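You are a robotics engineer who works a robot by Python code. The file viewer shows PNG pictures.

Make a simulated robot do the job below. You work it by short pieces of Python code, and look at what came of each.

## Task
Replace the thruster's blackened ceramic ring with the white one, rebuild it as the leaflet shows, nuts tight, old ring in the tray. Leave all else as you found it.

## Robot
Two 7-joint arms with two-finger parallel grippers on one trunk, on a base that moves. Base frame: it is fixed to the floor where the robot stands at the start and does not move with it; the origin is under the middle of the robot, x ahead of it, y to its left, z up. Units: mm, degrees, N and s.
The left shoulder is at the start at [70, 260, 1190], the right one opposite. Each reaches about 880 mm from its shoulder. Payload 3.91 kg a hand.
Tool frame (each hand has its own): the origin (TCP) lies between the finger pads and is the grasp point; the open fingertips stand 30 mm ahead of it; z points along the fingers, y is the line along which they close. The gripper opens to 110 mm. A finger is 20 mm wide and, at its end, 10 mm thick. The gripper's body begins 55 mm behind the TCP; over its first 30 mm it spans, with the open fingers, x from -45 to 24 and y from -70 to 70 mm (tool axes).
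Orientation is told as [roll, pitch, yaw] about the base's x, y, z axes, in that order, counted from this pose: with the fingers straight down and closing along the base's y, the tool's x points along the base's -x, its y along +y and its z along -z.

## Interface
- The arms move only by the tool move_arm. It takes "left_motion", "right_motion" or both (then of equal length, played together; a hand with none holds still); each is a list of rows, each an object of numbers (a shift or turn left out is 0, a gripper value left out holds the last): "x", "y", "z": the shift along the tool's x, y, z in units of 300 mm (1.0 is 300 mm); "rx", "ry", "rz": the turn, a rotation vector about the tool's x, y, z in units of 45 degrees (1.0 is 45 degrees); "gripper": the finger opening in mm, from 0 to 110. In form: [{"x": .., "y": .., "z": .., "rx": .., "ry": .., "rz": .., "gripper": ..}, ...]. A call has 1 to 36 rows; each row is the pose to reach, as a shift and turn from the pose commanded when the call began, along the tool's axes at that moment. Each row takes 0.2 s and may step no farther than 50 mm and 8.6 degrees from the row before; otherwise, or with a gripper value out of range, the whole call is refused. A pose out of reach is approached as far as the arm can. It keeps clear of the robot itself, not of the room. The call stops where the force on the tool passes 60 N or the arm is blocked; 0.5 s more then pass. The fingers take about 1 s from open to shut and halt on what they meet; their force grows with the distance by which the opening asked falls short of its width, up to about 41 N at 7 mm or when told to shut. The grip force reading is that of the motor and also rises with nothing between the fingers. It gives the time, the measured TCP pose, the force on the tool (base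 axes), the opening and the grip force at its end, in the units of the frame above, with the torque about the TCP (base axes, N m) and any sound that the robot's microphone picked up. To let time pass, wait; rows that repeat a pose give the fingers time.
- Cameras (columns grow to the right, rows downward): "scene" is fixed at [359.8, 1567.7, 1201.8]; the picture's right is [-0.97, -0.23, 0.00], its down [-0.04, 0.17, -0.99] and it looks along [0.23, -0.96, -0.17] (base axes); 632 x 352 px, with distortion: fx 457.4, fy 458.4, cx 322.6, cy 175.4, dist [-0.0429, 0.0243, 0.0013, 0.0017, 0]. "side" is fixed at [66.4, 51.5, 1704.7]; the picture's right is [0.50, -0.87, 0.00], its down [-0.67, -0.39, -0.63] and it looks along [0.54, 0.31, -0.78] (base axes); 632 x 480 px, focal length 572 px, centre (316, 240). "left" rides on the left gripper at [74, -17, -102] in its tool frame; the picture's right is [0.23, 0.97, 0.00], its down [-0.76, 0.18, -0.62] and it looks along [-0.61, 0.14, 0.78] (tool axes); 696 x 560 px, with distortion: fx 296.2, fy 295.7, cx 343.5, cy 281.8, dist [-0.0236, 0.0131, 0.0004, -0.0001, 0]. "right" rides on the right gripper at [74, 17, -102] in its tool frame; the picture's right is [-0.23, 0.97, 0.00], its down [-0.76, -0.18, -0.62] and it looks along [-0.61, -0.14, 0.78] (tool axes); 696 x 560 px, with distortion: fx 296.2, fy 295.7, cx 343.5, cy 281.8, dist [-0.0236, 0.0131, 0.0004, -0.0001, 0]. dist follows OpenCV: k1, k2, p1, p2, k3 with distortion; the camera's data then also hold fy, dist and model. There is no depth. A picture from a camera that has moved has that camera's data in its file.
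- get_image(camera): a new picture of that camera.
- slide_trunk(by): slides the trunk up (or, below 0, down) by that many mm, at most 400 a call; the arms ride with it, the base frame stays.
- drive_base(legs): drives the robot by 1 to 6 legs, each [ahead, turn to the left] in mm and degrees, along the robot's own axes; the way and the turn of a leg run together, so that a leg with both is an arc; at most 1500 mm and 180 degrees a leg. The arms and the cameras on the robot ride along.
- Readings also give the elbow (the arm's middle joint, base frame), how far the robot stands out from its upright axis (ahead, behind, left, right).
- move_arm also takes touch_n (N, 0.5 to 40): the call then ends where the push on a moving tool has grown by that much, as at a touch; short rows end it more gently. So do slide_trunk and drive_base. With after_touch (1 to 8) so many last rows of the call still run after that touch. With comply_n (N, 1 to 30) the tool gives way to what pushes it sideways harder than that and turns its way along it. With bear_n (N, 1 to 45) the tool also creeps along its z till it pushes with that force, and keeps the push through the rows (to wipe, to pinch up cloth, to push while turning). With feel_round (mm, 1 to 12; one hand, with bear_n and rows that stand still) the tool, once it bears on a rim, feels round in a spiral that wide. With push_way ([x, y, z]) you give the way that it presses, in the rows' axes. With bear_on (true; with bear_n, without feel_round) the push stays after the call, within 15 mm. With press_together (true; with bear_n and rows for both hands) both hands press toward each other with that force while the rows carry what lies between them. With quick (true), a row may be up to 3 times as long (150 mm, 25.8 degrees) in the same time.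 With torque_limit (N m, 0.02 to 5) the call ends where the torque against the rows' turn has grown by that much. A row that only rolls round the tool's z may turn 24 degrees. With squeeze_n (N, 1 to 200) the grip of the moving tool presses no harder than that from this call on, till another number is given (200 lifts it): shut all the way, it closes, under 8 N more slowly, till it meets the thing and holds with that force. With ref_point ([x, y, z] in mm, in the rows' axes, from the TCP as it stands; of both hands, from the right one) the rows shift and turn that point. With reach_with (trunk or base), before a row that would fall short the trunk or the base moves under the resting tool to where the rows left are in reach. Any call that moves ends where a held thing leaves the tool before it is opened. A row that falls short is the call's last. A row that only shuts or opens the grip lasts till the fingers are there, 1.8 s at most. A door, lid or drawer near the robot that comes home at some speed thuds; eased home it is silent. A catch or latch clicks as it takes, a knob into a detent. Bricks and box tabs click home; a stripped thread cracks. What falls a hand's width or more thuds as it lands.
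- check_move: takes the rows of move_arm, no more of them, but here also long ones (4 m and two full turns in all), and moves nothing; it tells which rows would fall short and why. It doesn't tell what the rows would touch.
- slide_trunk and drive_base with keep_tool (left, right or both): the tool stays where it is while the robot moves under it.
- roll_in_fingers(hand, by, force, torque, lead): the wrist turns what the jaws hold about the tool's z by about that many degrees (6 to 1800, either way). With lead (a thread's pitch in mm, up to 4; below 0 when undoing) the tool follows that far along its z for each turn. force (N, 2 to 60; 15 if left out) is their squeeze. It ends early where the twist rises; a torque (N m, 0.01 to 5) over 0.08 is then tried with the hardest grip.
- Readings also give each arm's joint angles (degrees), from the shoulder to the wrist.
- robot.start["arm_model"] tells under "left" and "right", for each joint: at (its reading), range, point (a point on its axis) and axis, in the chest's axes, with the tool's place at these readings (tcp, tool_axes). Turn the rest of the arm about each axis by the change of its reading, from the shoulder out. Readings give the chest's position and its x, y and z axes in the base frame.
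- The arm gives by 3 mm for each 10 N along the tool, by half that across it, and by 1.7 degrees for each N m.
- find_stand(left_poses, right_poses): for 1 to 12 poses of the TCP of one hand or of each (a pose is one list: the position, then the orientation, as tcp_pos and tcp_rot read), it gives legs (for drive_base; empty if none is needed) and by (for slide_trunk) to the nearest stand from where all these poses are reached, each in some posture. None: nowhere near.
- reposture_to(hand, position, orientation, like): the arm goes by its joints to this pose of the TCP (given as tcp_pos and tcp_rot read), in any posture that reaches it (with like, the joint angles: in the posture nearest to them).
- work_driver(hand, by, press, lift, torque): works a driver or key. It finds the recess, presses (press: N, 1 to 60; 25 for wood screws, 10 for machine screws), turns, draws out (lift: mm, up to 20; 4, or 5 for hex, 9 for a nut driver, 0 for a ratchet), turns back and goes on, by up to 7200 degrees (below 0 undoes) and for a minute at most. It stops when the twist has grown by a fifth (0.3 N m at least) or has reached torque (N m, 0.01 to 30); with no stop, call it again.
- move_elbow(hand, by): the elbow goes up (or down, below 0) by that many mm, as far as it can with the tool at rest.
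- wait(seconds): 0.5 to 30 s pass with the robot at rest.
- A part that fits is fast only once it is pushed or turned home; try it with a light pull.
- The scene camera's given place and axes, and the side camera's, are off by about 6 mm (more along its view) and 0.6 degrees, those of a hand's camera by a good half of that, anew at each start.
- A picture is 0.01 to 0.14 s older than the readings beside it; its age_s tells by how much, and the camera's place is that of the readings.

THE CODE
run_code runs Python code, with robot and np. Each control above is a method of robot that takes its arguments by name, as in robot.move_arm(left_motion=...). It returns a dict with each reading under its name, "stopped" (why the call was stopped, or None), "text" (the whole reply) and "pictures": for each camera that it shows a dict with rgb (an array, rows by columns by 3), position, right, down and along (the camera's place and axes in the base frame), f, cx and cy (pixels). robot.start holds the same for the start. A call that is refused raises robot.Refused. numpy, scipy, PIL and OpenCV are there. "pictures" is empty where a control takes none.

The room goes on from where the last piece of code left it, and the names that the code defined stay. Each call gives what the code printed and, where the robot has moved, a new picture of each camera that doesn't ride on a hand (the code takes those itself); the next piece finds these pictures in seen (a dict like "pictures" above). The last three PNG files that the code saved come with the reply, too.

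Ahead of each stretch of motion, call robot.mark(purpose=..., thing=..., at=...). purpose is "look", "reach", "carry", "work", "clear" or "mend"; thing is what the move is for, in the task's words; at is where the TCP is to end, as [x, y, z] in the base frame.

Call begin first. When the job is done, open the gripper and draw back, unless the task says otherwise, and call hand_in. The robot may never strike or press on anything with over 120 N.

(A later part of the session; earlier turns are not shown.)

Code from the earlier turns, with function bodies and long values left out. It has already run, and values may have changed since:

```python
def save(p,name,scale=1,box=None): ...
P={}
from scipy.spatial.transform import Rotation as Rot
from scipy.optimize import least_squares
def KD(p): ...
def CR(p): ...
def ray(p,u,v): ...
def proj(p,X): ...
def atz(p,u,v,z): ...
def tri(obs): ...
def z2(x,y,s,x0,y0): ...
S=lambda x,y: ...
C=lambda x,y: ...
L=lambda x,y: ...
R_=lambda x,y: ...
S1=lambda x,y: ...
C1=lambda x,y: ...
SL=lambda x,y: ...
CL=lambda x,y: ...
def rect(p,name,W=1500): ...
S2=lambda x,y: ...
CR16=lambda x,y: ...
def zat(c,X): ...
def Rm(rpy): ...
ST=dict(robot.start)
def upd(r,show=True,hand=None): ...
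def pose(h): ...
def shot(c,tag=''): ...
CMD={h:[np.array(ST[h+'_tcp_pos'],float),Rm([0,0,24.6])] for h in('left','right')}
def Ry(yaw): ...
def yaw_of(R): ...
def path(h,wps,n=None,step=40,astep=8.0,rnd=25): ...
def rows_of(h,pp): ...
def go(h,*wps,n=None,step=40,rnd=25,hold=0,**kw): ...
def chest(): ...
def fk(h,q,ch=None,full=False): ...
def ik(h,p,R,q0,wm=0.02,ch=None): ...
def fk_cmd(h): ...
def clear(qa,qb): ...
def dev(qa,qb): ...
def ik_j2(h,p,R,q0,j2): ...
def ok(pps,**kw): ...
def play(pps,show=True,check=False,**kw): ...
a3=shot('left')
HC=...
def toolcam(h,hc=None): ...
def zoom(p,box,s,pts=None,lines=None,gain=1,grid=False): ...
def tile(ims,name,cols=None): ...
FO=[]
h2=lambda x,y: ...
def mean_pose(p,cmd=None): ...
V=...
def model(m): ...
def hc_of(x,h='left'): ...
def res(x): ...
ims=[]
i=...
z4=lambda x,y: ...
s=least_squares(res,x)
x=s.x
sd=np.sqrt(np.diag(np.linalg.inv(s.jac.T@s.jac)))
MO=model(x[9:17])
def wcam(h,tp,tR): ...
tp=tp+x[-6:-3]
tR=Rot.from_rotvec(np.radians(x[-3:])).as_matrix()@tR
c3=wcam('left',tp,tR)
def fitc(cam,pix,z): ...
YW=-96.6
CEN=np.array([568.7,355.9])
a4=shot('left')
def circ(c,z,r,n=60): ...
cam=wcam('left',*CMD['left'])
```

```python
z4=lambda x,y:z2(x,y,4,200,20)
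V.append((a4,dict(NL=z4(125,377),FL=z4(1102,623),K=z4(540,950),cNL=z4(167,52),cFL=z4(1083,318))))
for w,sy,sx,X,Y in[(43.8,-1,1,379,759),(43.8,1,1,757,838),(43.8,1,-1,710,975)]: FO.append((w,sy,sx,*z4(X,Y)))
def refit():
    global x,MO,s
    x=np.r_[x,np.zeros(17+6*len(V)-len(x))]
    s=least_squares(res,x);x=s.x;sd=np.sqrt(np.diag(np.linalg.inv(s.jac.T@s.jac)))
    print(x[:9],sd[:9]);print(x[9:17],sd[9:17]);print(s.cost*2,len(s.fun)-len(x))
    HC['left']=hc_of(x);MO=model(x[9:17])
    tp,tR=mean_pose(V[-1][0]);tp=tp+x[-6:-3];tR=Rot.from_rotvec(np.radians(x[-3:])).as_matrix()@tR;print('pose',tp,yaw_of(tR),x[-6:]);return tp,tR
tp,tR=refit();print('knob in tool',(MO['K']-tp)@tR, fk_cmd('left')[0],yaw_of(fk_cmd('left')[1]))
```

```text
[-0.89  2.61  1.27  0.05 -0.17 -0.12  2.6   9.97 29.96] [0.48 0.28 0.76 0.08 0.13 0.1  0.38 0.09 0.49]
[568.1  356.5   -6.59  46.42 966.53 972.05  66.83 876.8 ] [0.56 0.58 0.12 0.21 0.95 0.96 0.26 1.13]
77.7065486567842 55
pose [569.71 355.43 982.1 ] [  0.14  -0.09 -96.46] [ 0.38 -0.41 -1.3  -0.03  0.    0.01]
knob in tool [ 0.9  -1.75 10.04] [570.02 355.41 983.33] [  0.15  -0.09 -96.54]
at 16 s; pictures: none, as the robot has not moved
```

```python
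CMD['left']=[tp.copy(),tR.copy()]
CEN=MO['K'][:2].copy()
def grip(h,g,n=1,**kw): return play({h:[(CMD[h][0],CMD[h][1],g)]*n},**kw)
pp=path('left',[([*CEN,982],YW,30)]);pp+=[(pp[-1][0],pp[-1][1],0)]*3
play({'left':pp})
a5=shot('left')
robot.mark(purpose='work',thing='red cover',at=[*CEN,992])
go('left',([*CEN,992],YW),n=5,hold=2)
a6=shot('left');sc=shot('scene')
tile([zoom(a5,(200,20,500,340),2.5),zoom(a6,(200,20,500,340),2.5)],'l.png');zoom(sc,(310,160,395,240),10).save('sc.png')
```

```text
time: 17.4 | left_tcp_pos: [569.6, 357.8, 983.9] | left_tcp_rot: [0.2, -0.1, -96.4] | left_ft_force: [2.5, -0.1, 0.8] | left_mean force: [2.36, -0.91, 0.32] | left_torque: [-0.01, 0.0, 0.0] | left_width: 20.4 | left_grip_force: 41.0 | left_joint angles: [113.2, 9.1, -115.3, 98.5, -65.3, 19.5, 57.6] | left joints allow a turn about the tool's z of: [240.0, -120.0]
  cmd left [568.1 356.5 982. ] [  0.    0.  -96.6] meas-cmd [1.5 1.3 1.9]
time: 18.9 | left_tcp_pos: [568.2, 358.0, 992.5] | left_tcp_rot: [0.1, -0.1, -96.4] | left_ft_force: [0.1, -0.5, 0.3] | left_mean force: [0.01, 0.3, -0.37] | left_torque: [-0.04, 0.01, 0.01] | left_width: 20.4 | left_grip_force: 41.0 | left_joint angles: [114.8, 8.9, -115.9, 98.5, -64.7, 21.0, 57.7] | left joints allow a turn about the tool's z of: [240.0, -120.0] | heard: pop
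  cmd left [568.1 356.5 992. ] [  0.    0.  -96.6] meas-cmd [0.1 1.5 0.5]
at 19 s; pictures: scene, side, l.png, sc.png
```

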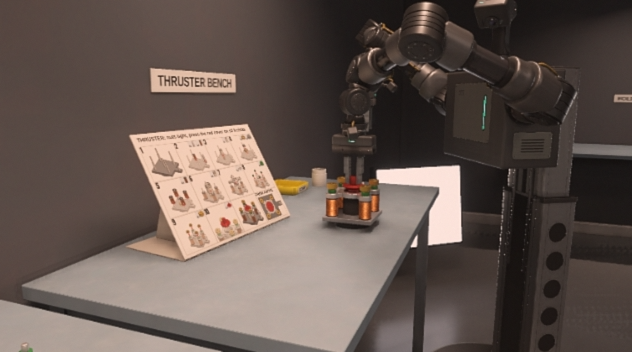

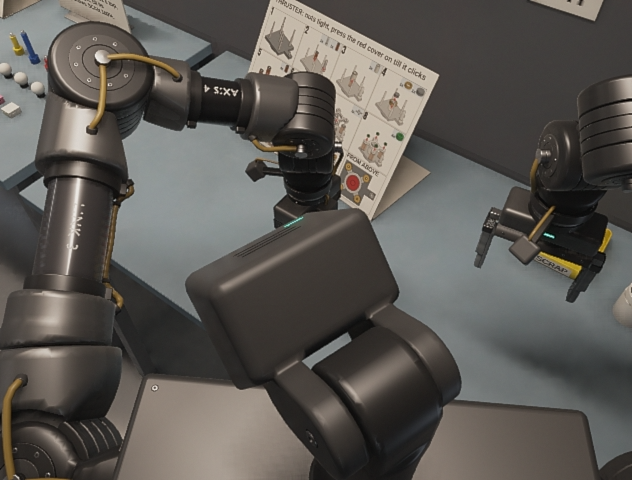

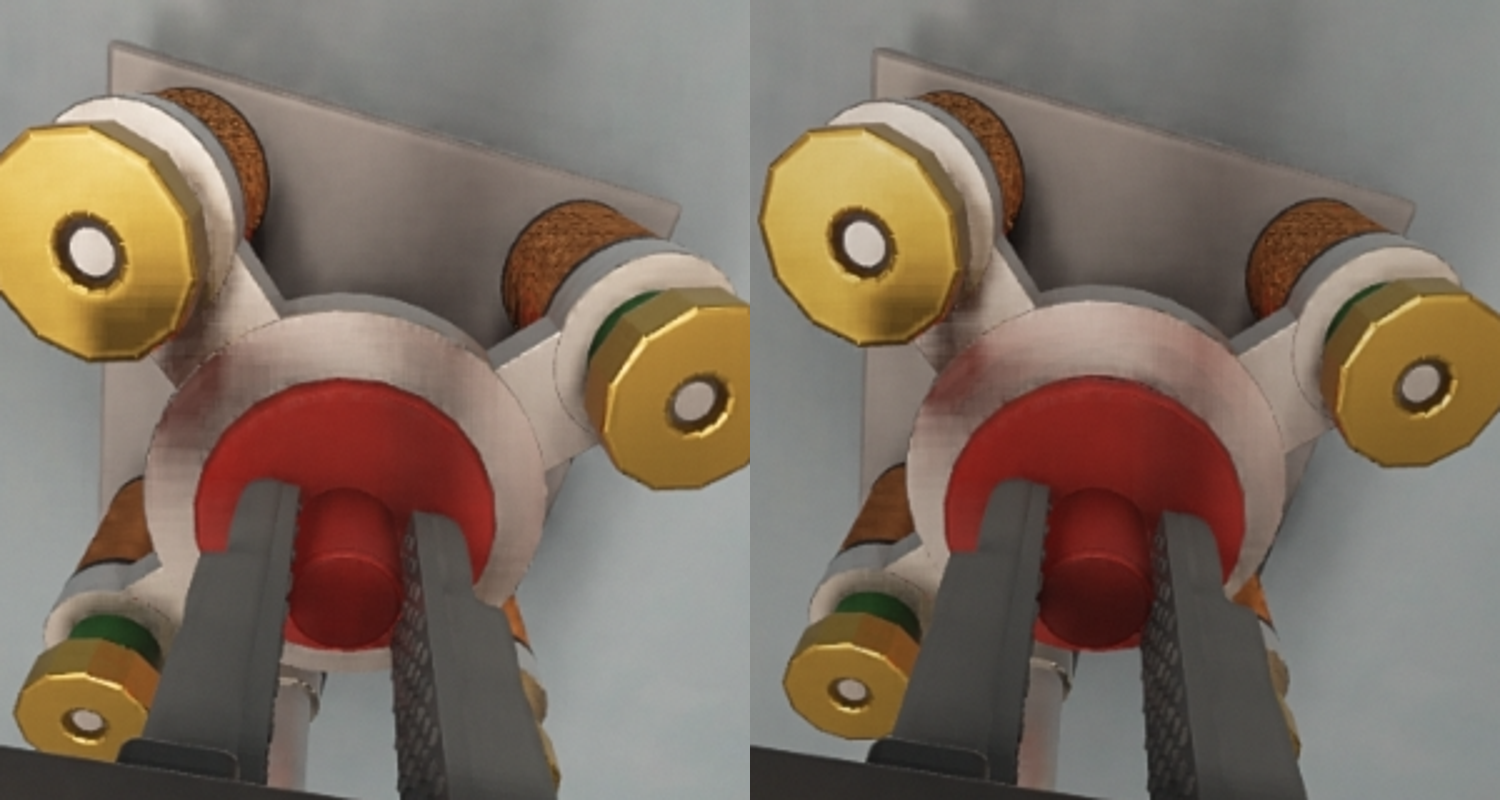

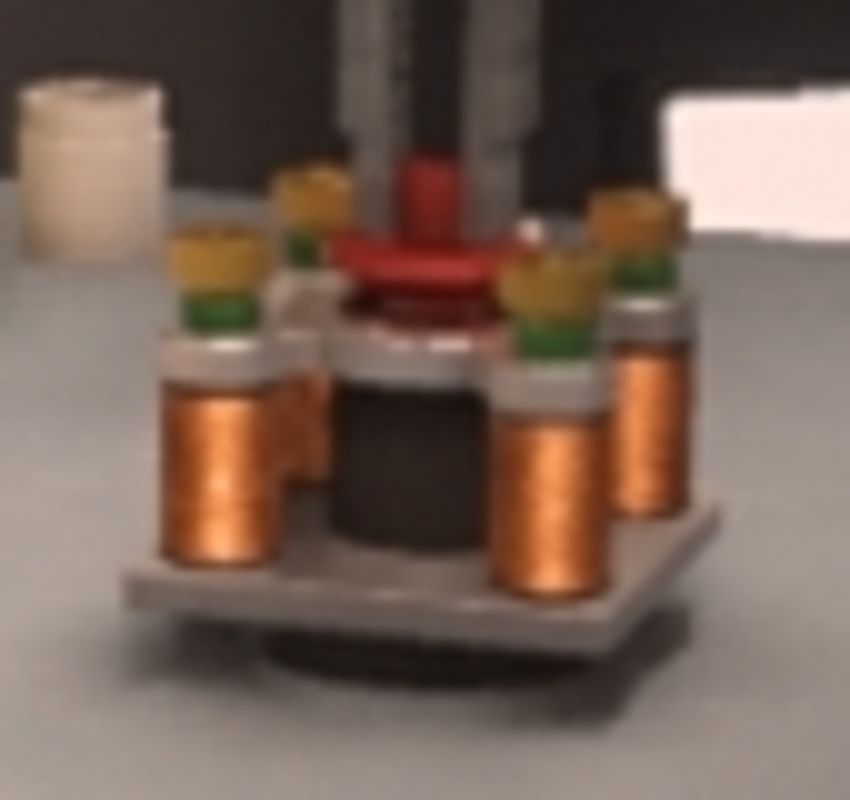

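```python
TH=np.radians(-6.6);EU=np.array([np.cos(TH),np.sin(TH)]);EV=np.array([-np.sin(TH),np.cos(TH)])
def uv(u,v): return CEN+u*EU+v*EV
def est(h):
    return (pose(h)[0]+fk_cmd(h)[0])/2
def touch_down(h,z,f=3,step=4,**kw):
    p0=CMD[h][0].copy();R=CMD[h][1].copy();n=max(1,int(np.ceil(abs(p0[2]-z)/step)))
    pp=[(np.array([p0[0],p0[1],zz]),R,None) for zz in np.linspace(p0[2],z,n+1)[1:]]
    r=play({h:pp},touch_n=f,**kw)
    if r['stopped']: CMD[h]=[np.array([p0[0],p0[1],est(h)[2]]),R]; print('touch at',est(h))
    return r
COV=uv(0,255)
robot.mark(purpose='carry',thing='red cover',at=[*COV,895])
go('left',([*CEN,1035],),([*uv(0,120),1035],),([*COV,960],),([*COV,908],),rnd=22)
touch_down('left',885)
a7=shot('left');save(a7,'l.png',1.6)
```

```text
time: 21.6 | left_tcp_pos: [599.7, 610.8, 910.9] | left_tcp_rot: [0.2, -0.1, -96.4] | left_ft_force: [0.3, -1.0, -0.7] | left_torque: [-0.01, 0.0, -0.03] | left_width: 20.4 | left_grip_force: 41.1 | left_joint angles: [102.0, 21.6, -125.6, 63.5, -66.2, 23.5, 12.5] | left joints allow a turn about the tool's z of: [190.0, -170.0]
  cmd left [597.41 609.81 908.  ] [  0.    0.  -96.6] meas-cmd [2.29 0.99 2.9 ]
time: 23.4 | left_tcp_pos: [598.4, 611.0, 892.9] | left_tcp_rot: [0.1, -0.1, -96.4] | left_ft_force: [0.1, 0.3, -0.1] | left_torque: [0.0, 0.01, 0.02] | left_width: 20.4 | left_grip_force: 41.5 | left_joint angles: [100.1, 21.5, -125.6, 62.8, -65.0, 22.6, 12.4] | left joints allow a turn about the tool's z of: [190.0, -170.0] | stopped in row 6 (left hand): the force on the tool changed by as much as was asked; the commanded pose now lies on the row's line, as far along as the tool got
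CMD resync left stopped in row 6 (left hand): the force on the tool changed by as much as was asked; the commanded pose now lies on the row's line, as far along as the tool got
  cmd left [598.4 611.  892.9] [  0.    0.  -96.6] meas-cmd [0. 0. 0.]
touch at [598.08 610.41 893.18]
at 23 s; pictures: scene, side, l.png
```

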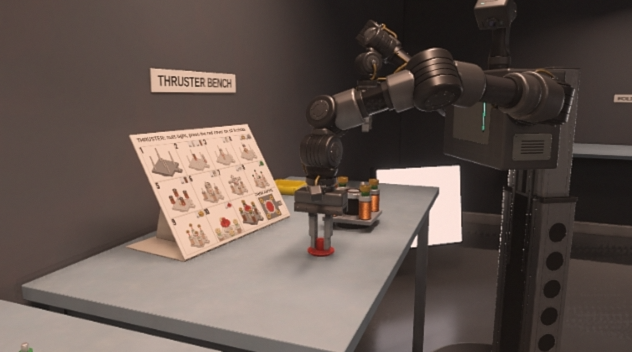

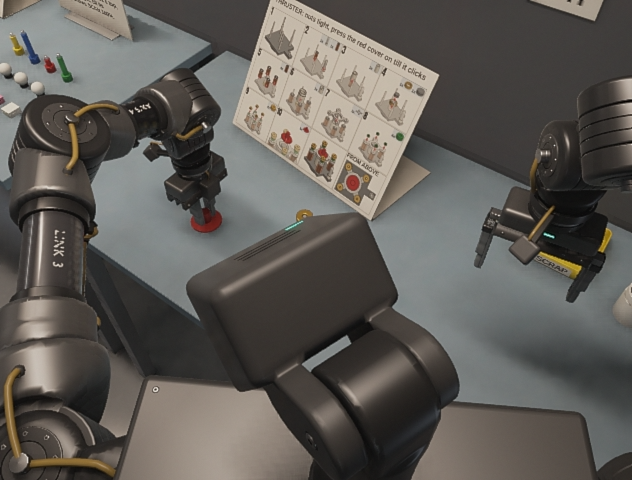

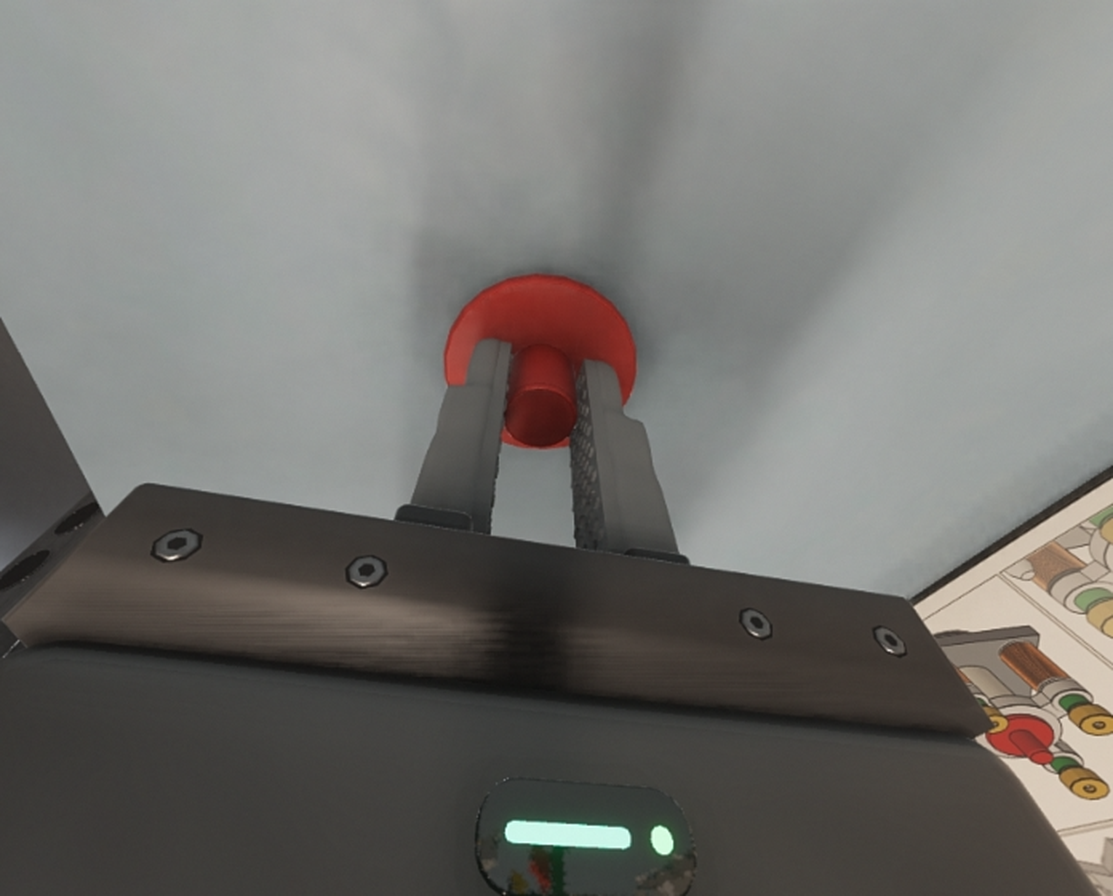

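```python
SPOT={'cover':CMD['left'][0].copy()}
NUT={k:MO[k][:2].copy() for k in('NL','FL','NR','FR')}
robot.mark(purpose='clear',thing='red cover',at=[*COV,930])
grip('left',48)
robot.mark(purpose='reach',thing='near-left nut',at=[*NUT['NL'],983])
go('left',([*COV,945],),([*(NUT['NL']+EV*60),1022],),([*NUT['NL'],1022],),([*NUT['NL'],983],),rnd=18)
a8=shot('left')
def over(p,h='left',extra=[],box=(200,60,500,340),s=4,name='l.png',gain=1):
    cam=wcam(h,*CMD[h]); zoom(p,box,s,proj(cam,list(MO.values())),[proj(cam,c) for c in extra],gain=gain).save(name)
over(a8,extra=[circ(NUT['NL'],966.5,15.4)])
```

```text
time: 24.1 | left_tcp_pos: [598.6, 611.1, 892.6] | left_tcp_rot: [0.1, -0.1, -96.4] | left_ft_force: [-1.1, -0.3, -0.1] | left_mean force: [-0.17, -0.15, 0.34] | left_torque: [-0.01, 0.01, 0.0] | left_width: 48.7 | left_grip_force: 0.0 | left_joint angles: [100.1, 21.5, -125.6, 62.8, -65.0, 22.6, 12.4] | left joints allow a turn about the tool's z of: [190.0, -170.0]
  cmd left [597.41 609.81 893.18] [  0.    0.  -96.6] meas-cmd [ 1.19  1.29 -0.58]
time: 26.6 | left_tcp_pos: [529.1, 408.0, 982.1] | left_tcp_rot: [0.1, -0.1, -96.4] | left_ft_force: [-0.1, -0.1, -0.5] | left_torque: [-0.01, -0.02, -0.01] | left_width: 48.7 | left_grip_force: 0.1 | left_joint angles: [113.8, 18.7, -114.9, 107.1, -67.2, 16.5, 55.8] | left joints allow a turn about the tool's z of: [230.0, -120.0]
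  cmd left [527.31 407.95 983.  ] [  0.    0.  -96.6] meas-cmd [ 1.79  0.05 -0.9 ]
at 27 s; pictures: scene, side, l.png
```

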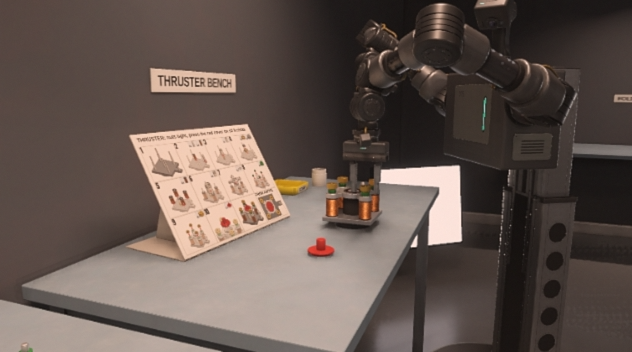

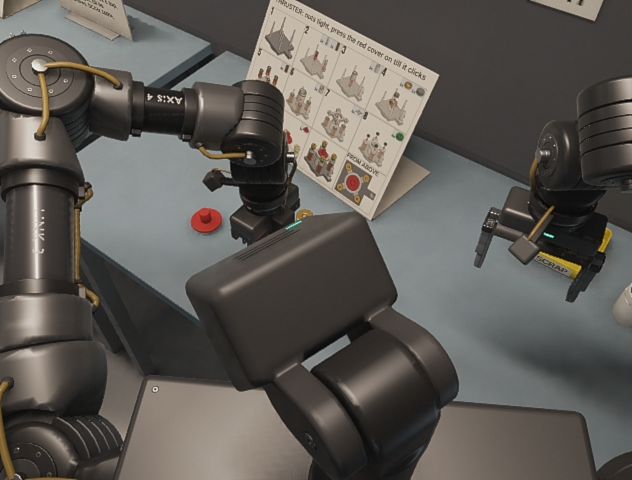

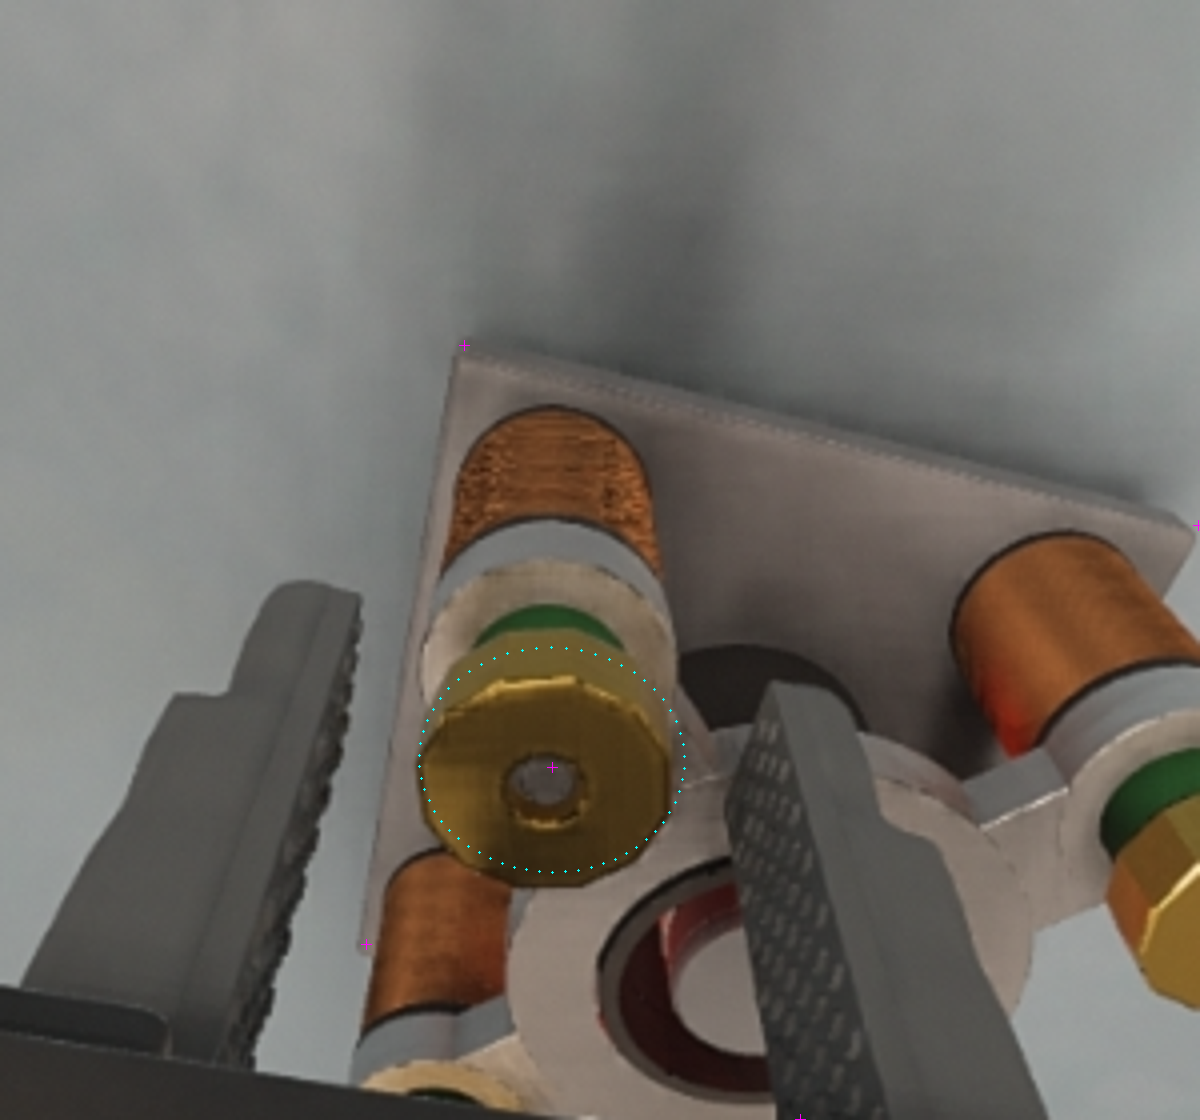

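```python
z4=lambda x,y:z2(x,y,4,200,60)
V.append((a8,dict(NL=z4(545,780),cNL=z4(459,355),cNR=z4(359,950),cFL=z4(1197,535))))
for w,sy,sx,X,Y in[(48.7,-1,1,362,596),(48.7,1,1,771,681),(48.7,1,-1,724,818)]: FO.append((w,sy,sx,*z4(X,Y)))
tp,tR=refit();print('nut in tool',(MO['NL']-tp)@tR,'cmd',CMD['left'][0])
CMD['left'][0]=tp.copy()
NUT={k:MO[k][:2].copy() for k in('NL','FL','NR','FR')};CEN=MO['K'][:2].copy()
pp=path('left',[([*NUT['NL'],983],YW,36)]);pp+=[(pp[-1][0],pp[-1][1],0)]*3
play({'left':pp})
a9=shot('left')
robot.mark(purpose='work',thing='near-left nut',at=[*NUT['NL'],983])
pp=[(CMD['left'][0],Ry(YW+a),None) for a in(3,6,9,12,12,12)]
play({'left':pp})
a10=shot('left')
tile([zoom(a9,(220,100,500,340),2.7),zoom(a10,(220,100,500,340),2.7)],'l.png')
```

```text
[-0.95  2.73  1.71  0.02 -0.14 -0.14  2.27 10.02 29.95] [0.43 0.25 0.72 0.07 0.11 0.09 0.33 0.08 0.49]
[568.19 356.24  -6.62  46.47 966.2  971.79  66.84 876.81] [0.49 0.55 0.11 0.19 0.88 0.91 0.25 1.07]
101.42328814076573 69
pose [528.1  408.86 981.66] [  0.06  -0.04 -96.41] [-0.33  0.49 -0.8   0.01  0.02  0.01]
nut in tool [-1.16 -0.61 15.46] cmd [527.31 407.95 983.  ]
time: 27.6 | left_tcp_pos: [527.9, 408.1, 984.6] | left_tcp_rot: [0.2, -0.1, -96.4] | left_ft_force: [2.4, 1.2, -0.3] | left_mean force: [1.72, 0.56, 0.54] | left_torque: [-0.1, -0.03, 0.03] | left_width: 28.7 | left_grip_force: 40.7 | left_joint angles: [113.9, 18.8, -114.8, 107.5, -67.2, 16.5, 56.0] | left joints allow a turn about the tool's z of: [230.0, -120.0]
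  cmd left [527.38 407.76 983.  ] [  0.    0.  -96.6] meas-cmd [0.52 0.34 1.6 ]
time: 28.9 | left_tcp_pos: [527.7, 408.1, 984.6] | left_tcp_rot: [0.2, -0.1, -84.6] | left_ft_force: [1.7, 2.0, -0.8] | left_mean force: [2.89, 0.4, 0.41] | left_torque: [-0.01, 0.0, -0.05] | left_width: 28.7 | left_grip_force: 40.9 | left_joint angles: [113.1, 19.2, -113.4, 107.4, -68.7, 16.0, 67.6] | left joints allow a turn about the tool's z of: [250.0, -100.0]
  cmd left [527.38 407.76 983.  ] [  0.    0.  -84.6] meas-cmd [0.32 0.34 1.6 ]
at 29 s; pictures: scene, side, l.png
```

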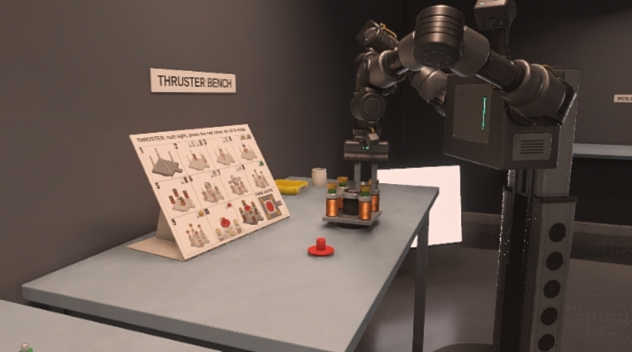

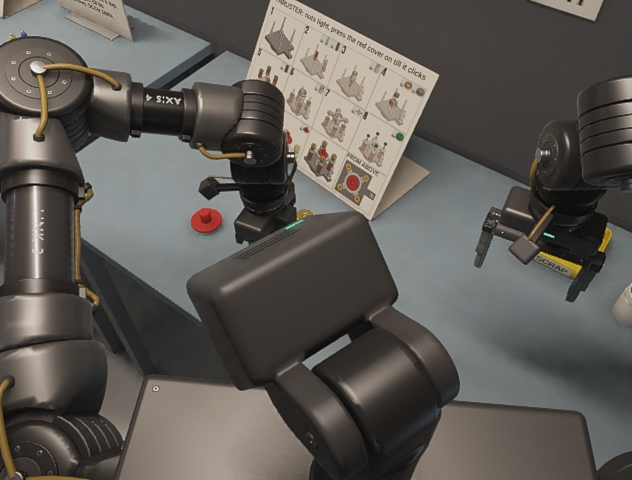

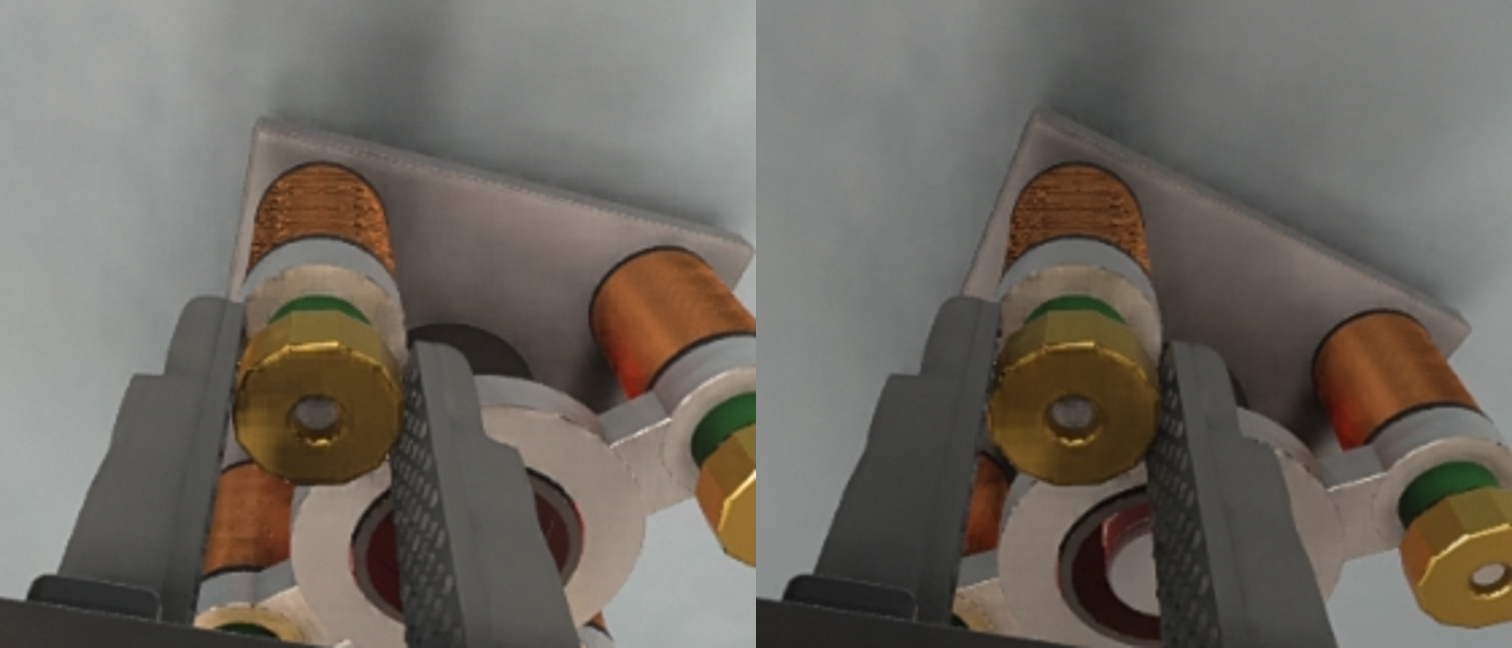

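```python
p0=CMD['left'][0].copy()
pp=[(p0+np.array([0.4,0,0.4])*k/5,Ry(YW+12+k*16),None) for k in range(1,6)];pp+=[pp[-1]]*3
play({'left':pp})
a11=shot('left')
r=upd(robot.roll_in_fingers(hand='left',by=-360,force=20,lead=-1.5),hand='left')
a12=shot('left');sc=shot('scene')
tile([zoom(a11,(220,100,500,340),2.7),zoom(a12,(220,100,500,340),2.7)],'l.png');zoom(sc,(310,160,395,240),10).save('sc.png')
```

```text
time: 30.6 | left_tcp_pos: [526.9, 407.0, 984.0] | left_tcp_rot: [0.0, -0.1, -4.2] | left_ft_force: [0.0, -4.0, 0.2] | left_mean force: [-0.42, -2.63, 0.13] | left_torque: [0.01, -0.02, 0.0] | left_width: 28.7 | left_grip_force: 40.9 | left_joint angles: [111.6, 19.5, -111.1, 107.2, -71.1, 15.3, 147.8] | left joints allow a turn about the tool's z of: [330.0, -20.0]
  cmd left [527.78 407.76 983.4 ] [ 0.   0.  -4.6] meas-cmd [-0.88 -0.76  0.6 ]
time: 61.1 | left_tcp_pos: [527.6, 408.0, 985.3] | left_tcp_rot: [0.3, -0.1, -4.7] | left_ft_force: [-0.7, 0.3, 0.0] | left_mean force: [0.04, -0.1, -0.04] | left_torque: [0.01, -0.01, -0.01] | left_width: 45.3 | left_grip_force: 0.1 | left_joint angles: [103.8, 21.0, -98.6, 105.6, -83.3, 11.2, 145.0] | fingers rolled: -360.0 | strokes: 3
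at 61 s; pictures: scene, side, l.png, sc.png
```

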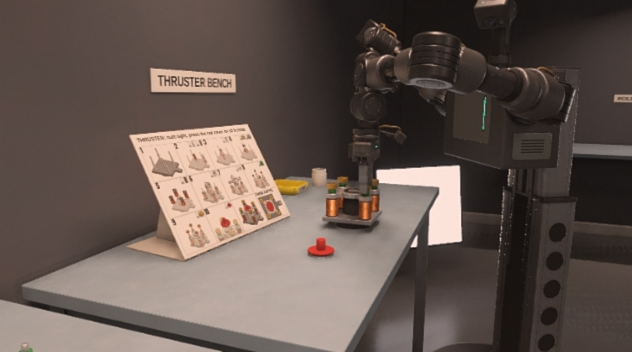

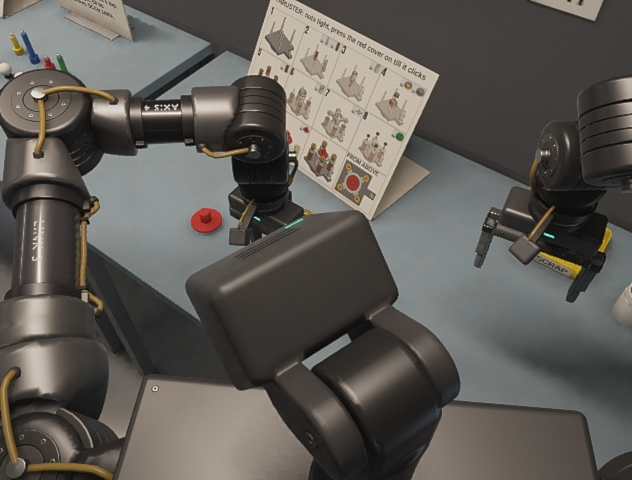

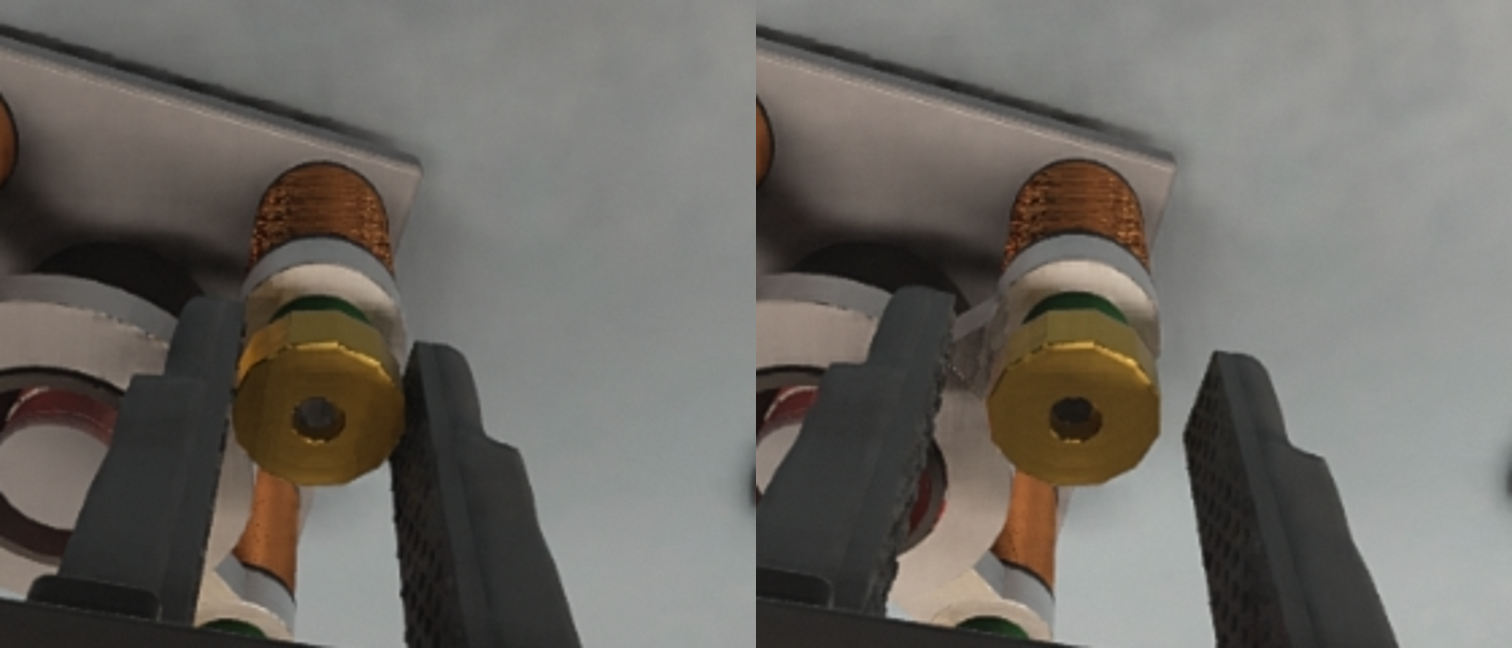

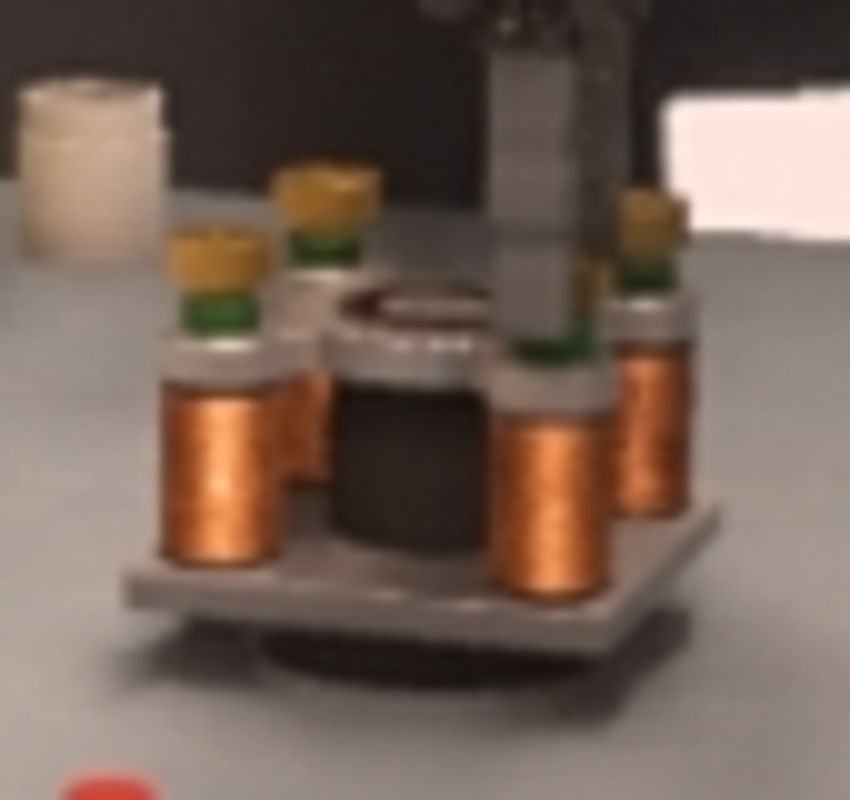

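```python
CMD['left'][0][2]+=1.5
YAW={'left':-4.6}
def rollrows(d,dz=0,dxy=(0,0),g=None,a0=0,z0=0,rate=23):
    """rows for a yaw change d (deg, + = anticlockwise from above); returns list of (yaw offset, shift, g)"""
    n=max(2,int(np.ceil(abs(d)/rate+0.9)));v=np.ones(n);v[0]=.55;v[-1]=.55;t=np.cumsum(v)/v.sum()
    return [(a0+d*k,np.array([dxy[0]*k,dxy[1]*k,z0+dz*k]),g) for k in t]
def playroll(rr,h='left',show=True,**kw):
    p0,R=CMD[h];rows=[]
    for a,sh,g in rr:
        d=R.T@sh/300;row=dict(x=float(d[0]),y=float(d[1]),z=float(d[2]),rz=float(-a/45))
        if g is not None: row['gripper']=float(g)
        rows.append(row)
    r=upd(robot.move_arm(**{h+'_motion':rows},**kw),False)
    if r['stopped'] or 'out of reach' in r['text'] or kw.get('bear_n'):
        print('!!',r['stopped'],[l for l in r['text'].split('\n') if 'reach' in l])
        ym=ST[h+'_tcp_rot'][2];a=rr[-1][0]
        dy=(ym-YAW[h]+180)%360-180
        if r['stopped']:
            lo,hi=min(0,*[q[0] for q in rr]),max(0,*[q[0] for q in rr])
            a=[q for q in(dy,dy-360,dy+360) if lo-3<=q<=hi+3][0]
        k=int(np.argmin([abs(q[0]-a) for q in rr]));YAW[h]+=a;CMD[h]=[p0+rr[k][1],Ry(YAW[h])]
        if kw.get('bear_n'): CMD[h][0][2]=est(h)[2]
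    else:
        YAW[h]+=rr[-1][0];CMD[h]=[p0+rr[-1][1],Ry(YAW[h])]
    if show: print('t',r['time'],'yaw',round(YAW[h],1),'cmd',CMD[h][0],'est',est(h),'rot',ST[h+'_tcp_rot'],'F',r.get(h+'_mean force',r[h+'_ft_force']),'T',r[h+'_torque'],'w',r[h+'_width'],'J',r[h+'_joint angles'],r.get('heard',''))
    return r
def back(d,dz=0,dxy=(0,0),op=41,**kw):
    rr=[(0,np.zeros(3),op)] if ST['left_width']<op-3 else []
    rr+=rollrows(d,dz,dxy,op);a,sh,_=rr[-1];rr+=[(a,sh,0)]*3
    return playroll(rr,**kw)
def undo(d=300,pull=1.0,pitch=1.5):
    rr=rollrows(d,d/360*pitch+pull);rr+=[rr[-1]]*3
    return playroll(rr)
back(-300,dxy=(0,-0.4));b=shot('left')
undo();a13=shot('left')
tile([zoom(b,(220,100,500,340),2.7),zoom(a13,(220,100,500,340),2.7)],'l.png')
```

```text
t 65.4 yaw -304.6 cmd [527.78 407.36 984.9 ] est [527.84 406.04 985.08] rot [-0.1, -0.3, 55.3] F [0.98, 0.1, 0.51] T [-0.04, -0.02, -0.01] w 28.9 J [121.2, 14.4, -127.7, 109.0, -53.5, 19.4, -148.4] 
t 68.9 yaw -4.6 cmd [527.78 407.36 987.15] est [527.3  407.06 986.39] rot [0.2, 0.1, -4.3] F [-0.83, 1.78, -1.42] T [0.0, -0.02, 0.01] w 28.9 J [112.5, 19.0, -112.2, 107.1, -70.3, 16.0, 147.8]
at 69 s; pictures: scene, side, l.png
```

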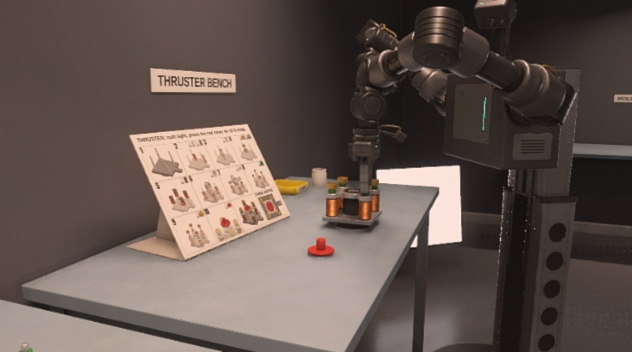

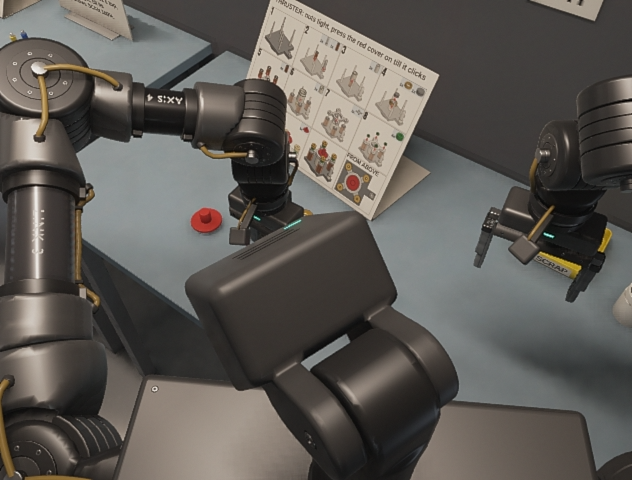

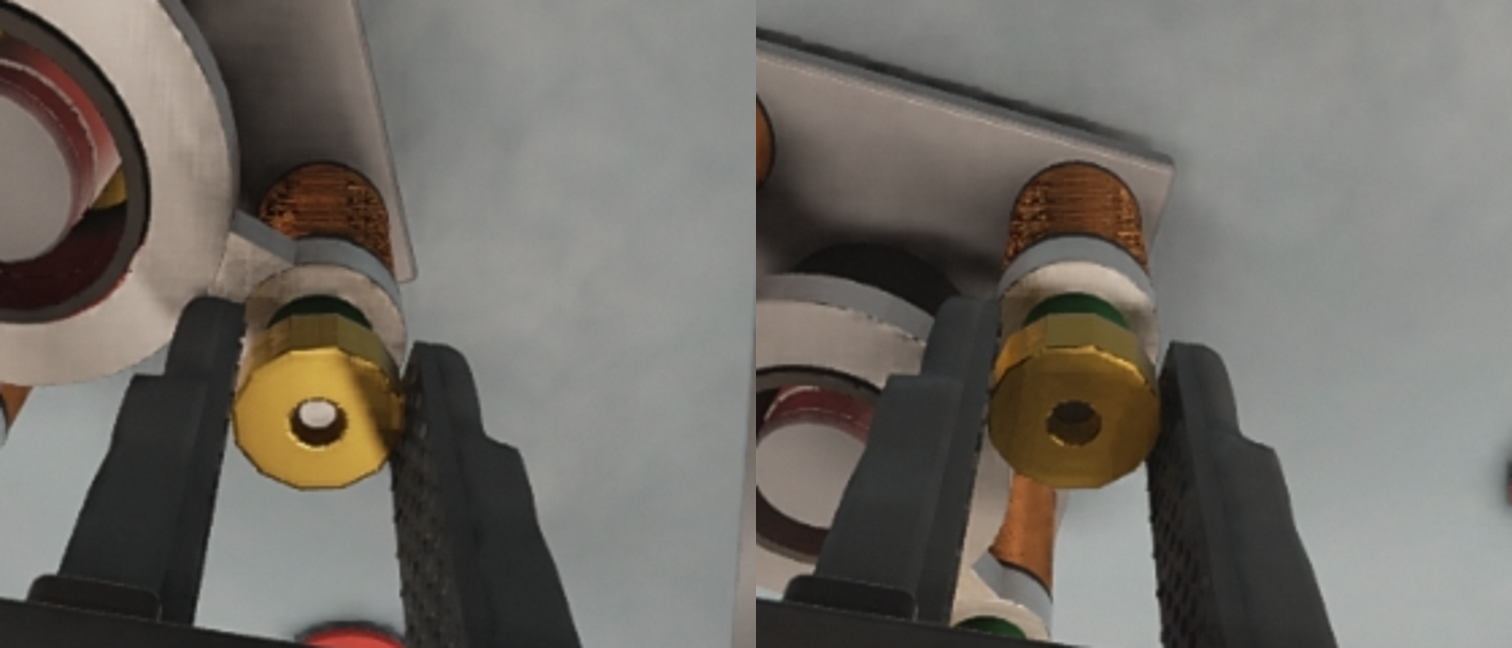

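```python
tot=752;pull=1.0
for k in range(3):
    r0=back(-300,dz=-pull+0.2);pull=2.0
    r=undo(pull=pull);tot+=300
    fz=r['left_mean force'][2];print(tot,fz)
    if fz>-2.0: break
a14=shot('left');sc=shot('scene')
zoom(a14,(220,100,500,340),3).save('l.png');zoom(sc,(310,160,395,240),10).save('sc.png')
```

```text
t 73.5 yaw -304.6 cmd [527.78 407.36 986.35] est [528.12 406.49 985.49] rot [0.1, -0.6, 55.4] F [-0.48, 0.43, -0.07] T [0.01, -0.01, -0.04] w 28.9 J [122.3, 13.7, -129.1, 109.1, -52.1, 19.9, -147.9] 
t 77.0 yaw -4.6 cmd [527.78 407.36 989.6 ] est [528.12 408.07 987.42] rot [0.2, 0.0, -4.5] F [-0.89, -1.49, -6.1] T [-0.02, 0.01, 0.04] w 28.9 J [113.8, 18.6, -113.9, 107.3, -68.5, 16.8, 148.1] 
1052 -6.1
t 82.0 yaw -304.6 cmd [527.78 407.36 987.8 ] est [528.35 407.86 987.79] rot [-0.2, -0.5, 55.5] F [0.99, 0.16, 0.11] T [0.01, 0.01, -0.01] w 28.9 J [122.1, 14.4, -127.9, 109.1, -53.3, 19.9, -148.2] 
t 85.5 yaw -4.6 cmd [527.78 407.36 991.05] est [528.44 407.6  989.05] rot [0.2, -0.1, -4.7] F [1.78, -0.14, -3.54] T [0.01, -0.03, 0.05] w 28.9 J [113.2, 19.0, -112.6, 107.4, -69.7, 16.3, 147.8] 
1352 -3.54
t 90.3 yaw -304.6 cmd [527.78 407.36 989.25] est [528.51 406.86 989.4 ] rot [-0.1, -0.3, 55.2] F [0.89, -0.37, 0.31] T [0.02, 0.02, -0.05] w 28.9 J [121.6, 15.0, -126.7, 108.9, -54.6, 20.1, -148.9] 
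t 93.9 yaw -4.6 cmd [527.78 407.36 992.5 ] est [527.18 406.32 992.38] rot [0.2, -0.1, -4.5] F [-0.1, 0.09, -0.58] T [-0.03, 0.03, -0.02] w 28.9 J [112.5, 19.3, -110.8, 107.3, -71.5, 16.1, 147.7] 
1652 -0.58
at 94 s; pictures: scene, side, l.png, sc.png
```

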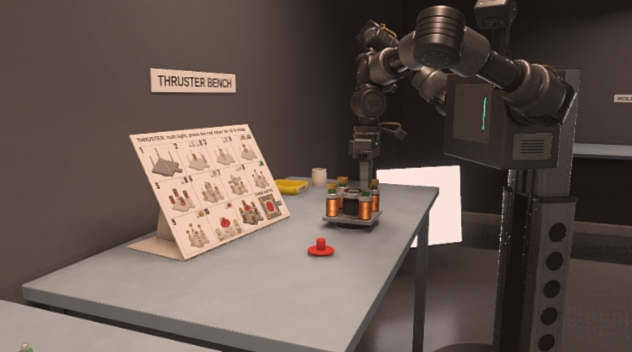

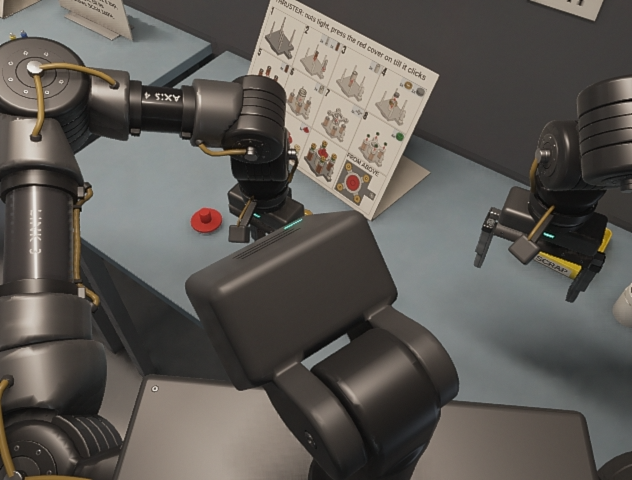

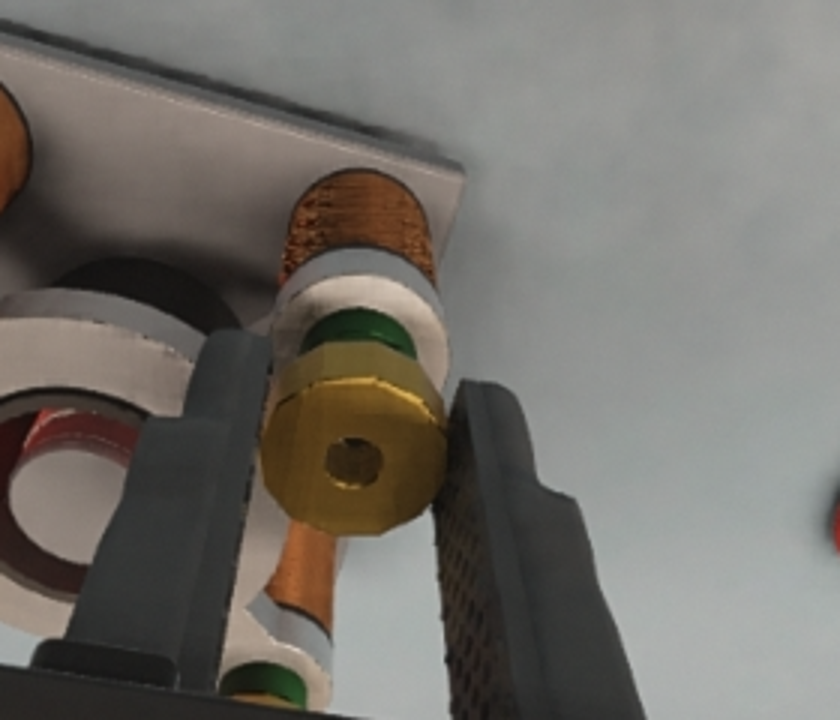

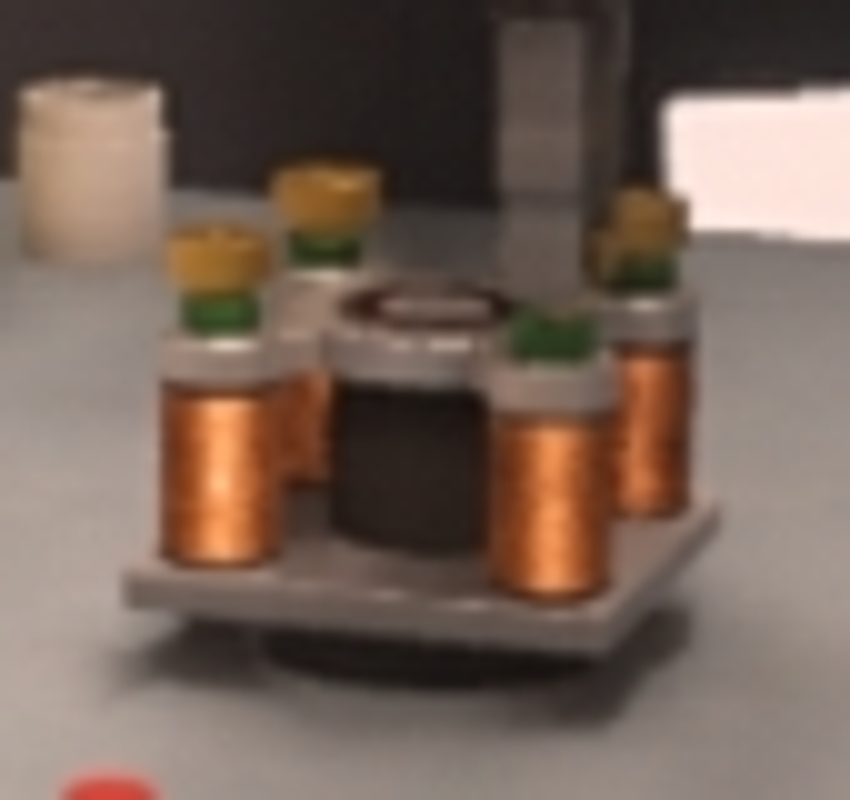

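```python
ROD={'NL':CMD['left'][0][:2].copy()}
tc=toolcam('left')
def atx(p,u,v,X): o,d=ray(p,u,v);return o+d*(X-o[0])/d[0]
print('nut bottom edge',atx(tc,*z2(358,343,3,220,100),14.4),'top edge',atx(tc,*z2(358,378,3,220,100),14.4))
NSP={'NL':uv(-120,190),'NR':uv(-60,190),'FR':uv(0,190),'FL':uv(60,190)}
def setyaw(y): YAW['left']=y
def carry_out(k,spot,thing,zt,y=-94.6,zc=1020):
    p=CMD['left'][0].copy()
    robot.mark(purpose='carry',thing=thing,at=[*spot,zt])
    d=spot-p[:2];L_=np.linalg.norm(d);y0=YAW['left']
    ex=np.array([0.,0]); 
    # leave the thruster's footprint at height, then sink
    t=1.0
    for t in np.linspace(0,1,41):
        if (p[:2]+t*d-CEN)@EV>105: break
    go('left',([*p[:2],p[2]+14],),([*p[:2],zc],y0+(y-y0)*.1),([*(p[:2]+t*d),zc],y0+(y-y0)*(.1+.6*t)),([*spot,zt+45],y),([*spot,zt+7],y),rnd=12,show=False)
    setyaw(y)
    r=touch_down('left',zt-6,show=False)
    print(r['stopped'] is not None,ST['left_ft_force'],ST['left_width'],r.get('heard'))
    return r
carry_out('NL',NSP['NL'],'near-left nut',880,zc=1012)
a15=shot('left');zoom(a15,(220,100,500,340),3).save('l.png')
```

```text
nut bottom edge [14.4  -2.66 25.67] top edge [14.4  -2.53 14.4 ]
CMD resync left stopped in row 4 (left hand): the force on the tool changed by as much as was asked; the commanded pose now lies on the row's line, as far along as the tool got
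touch at [470.06 558.55 880.76]
True [-0.6, 0.8, -0.8] 28.9 None
at 99 s; pictures: scene, side, l.png
```

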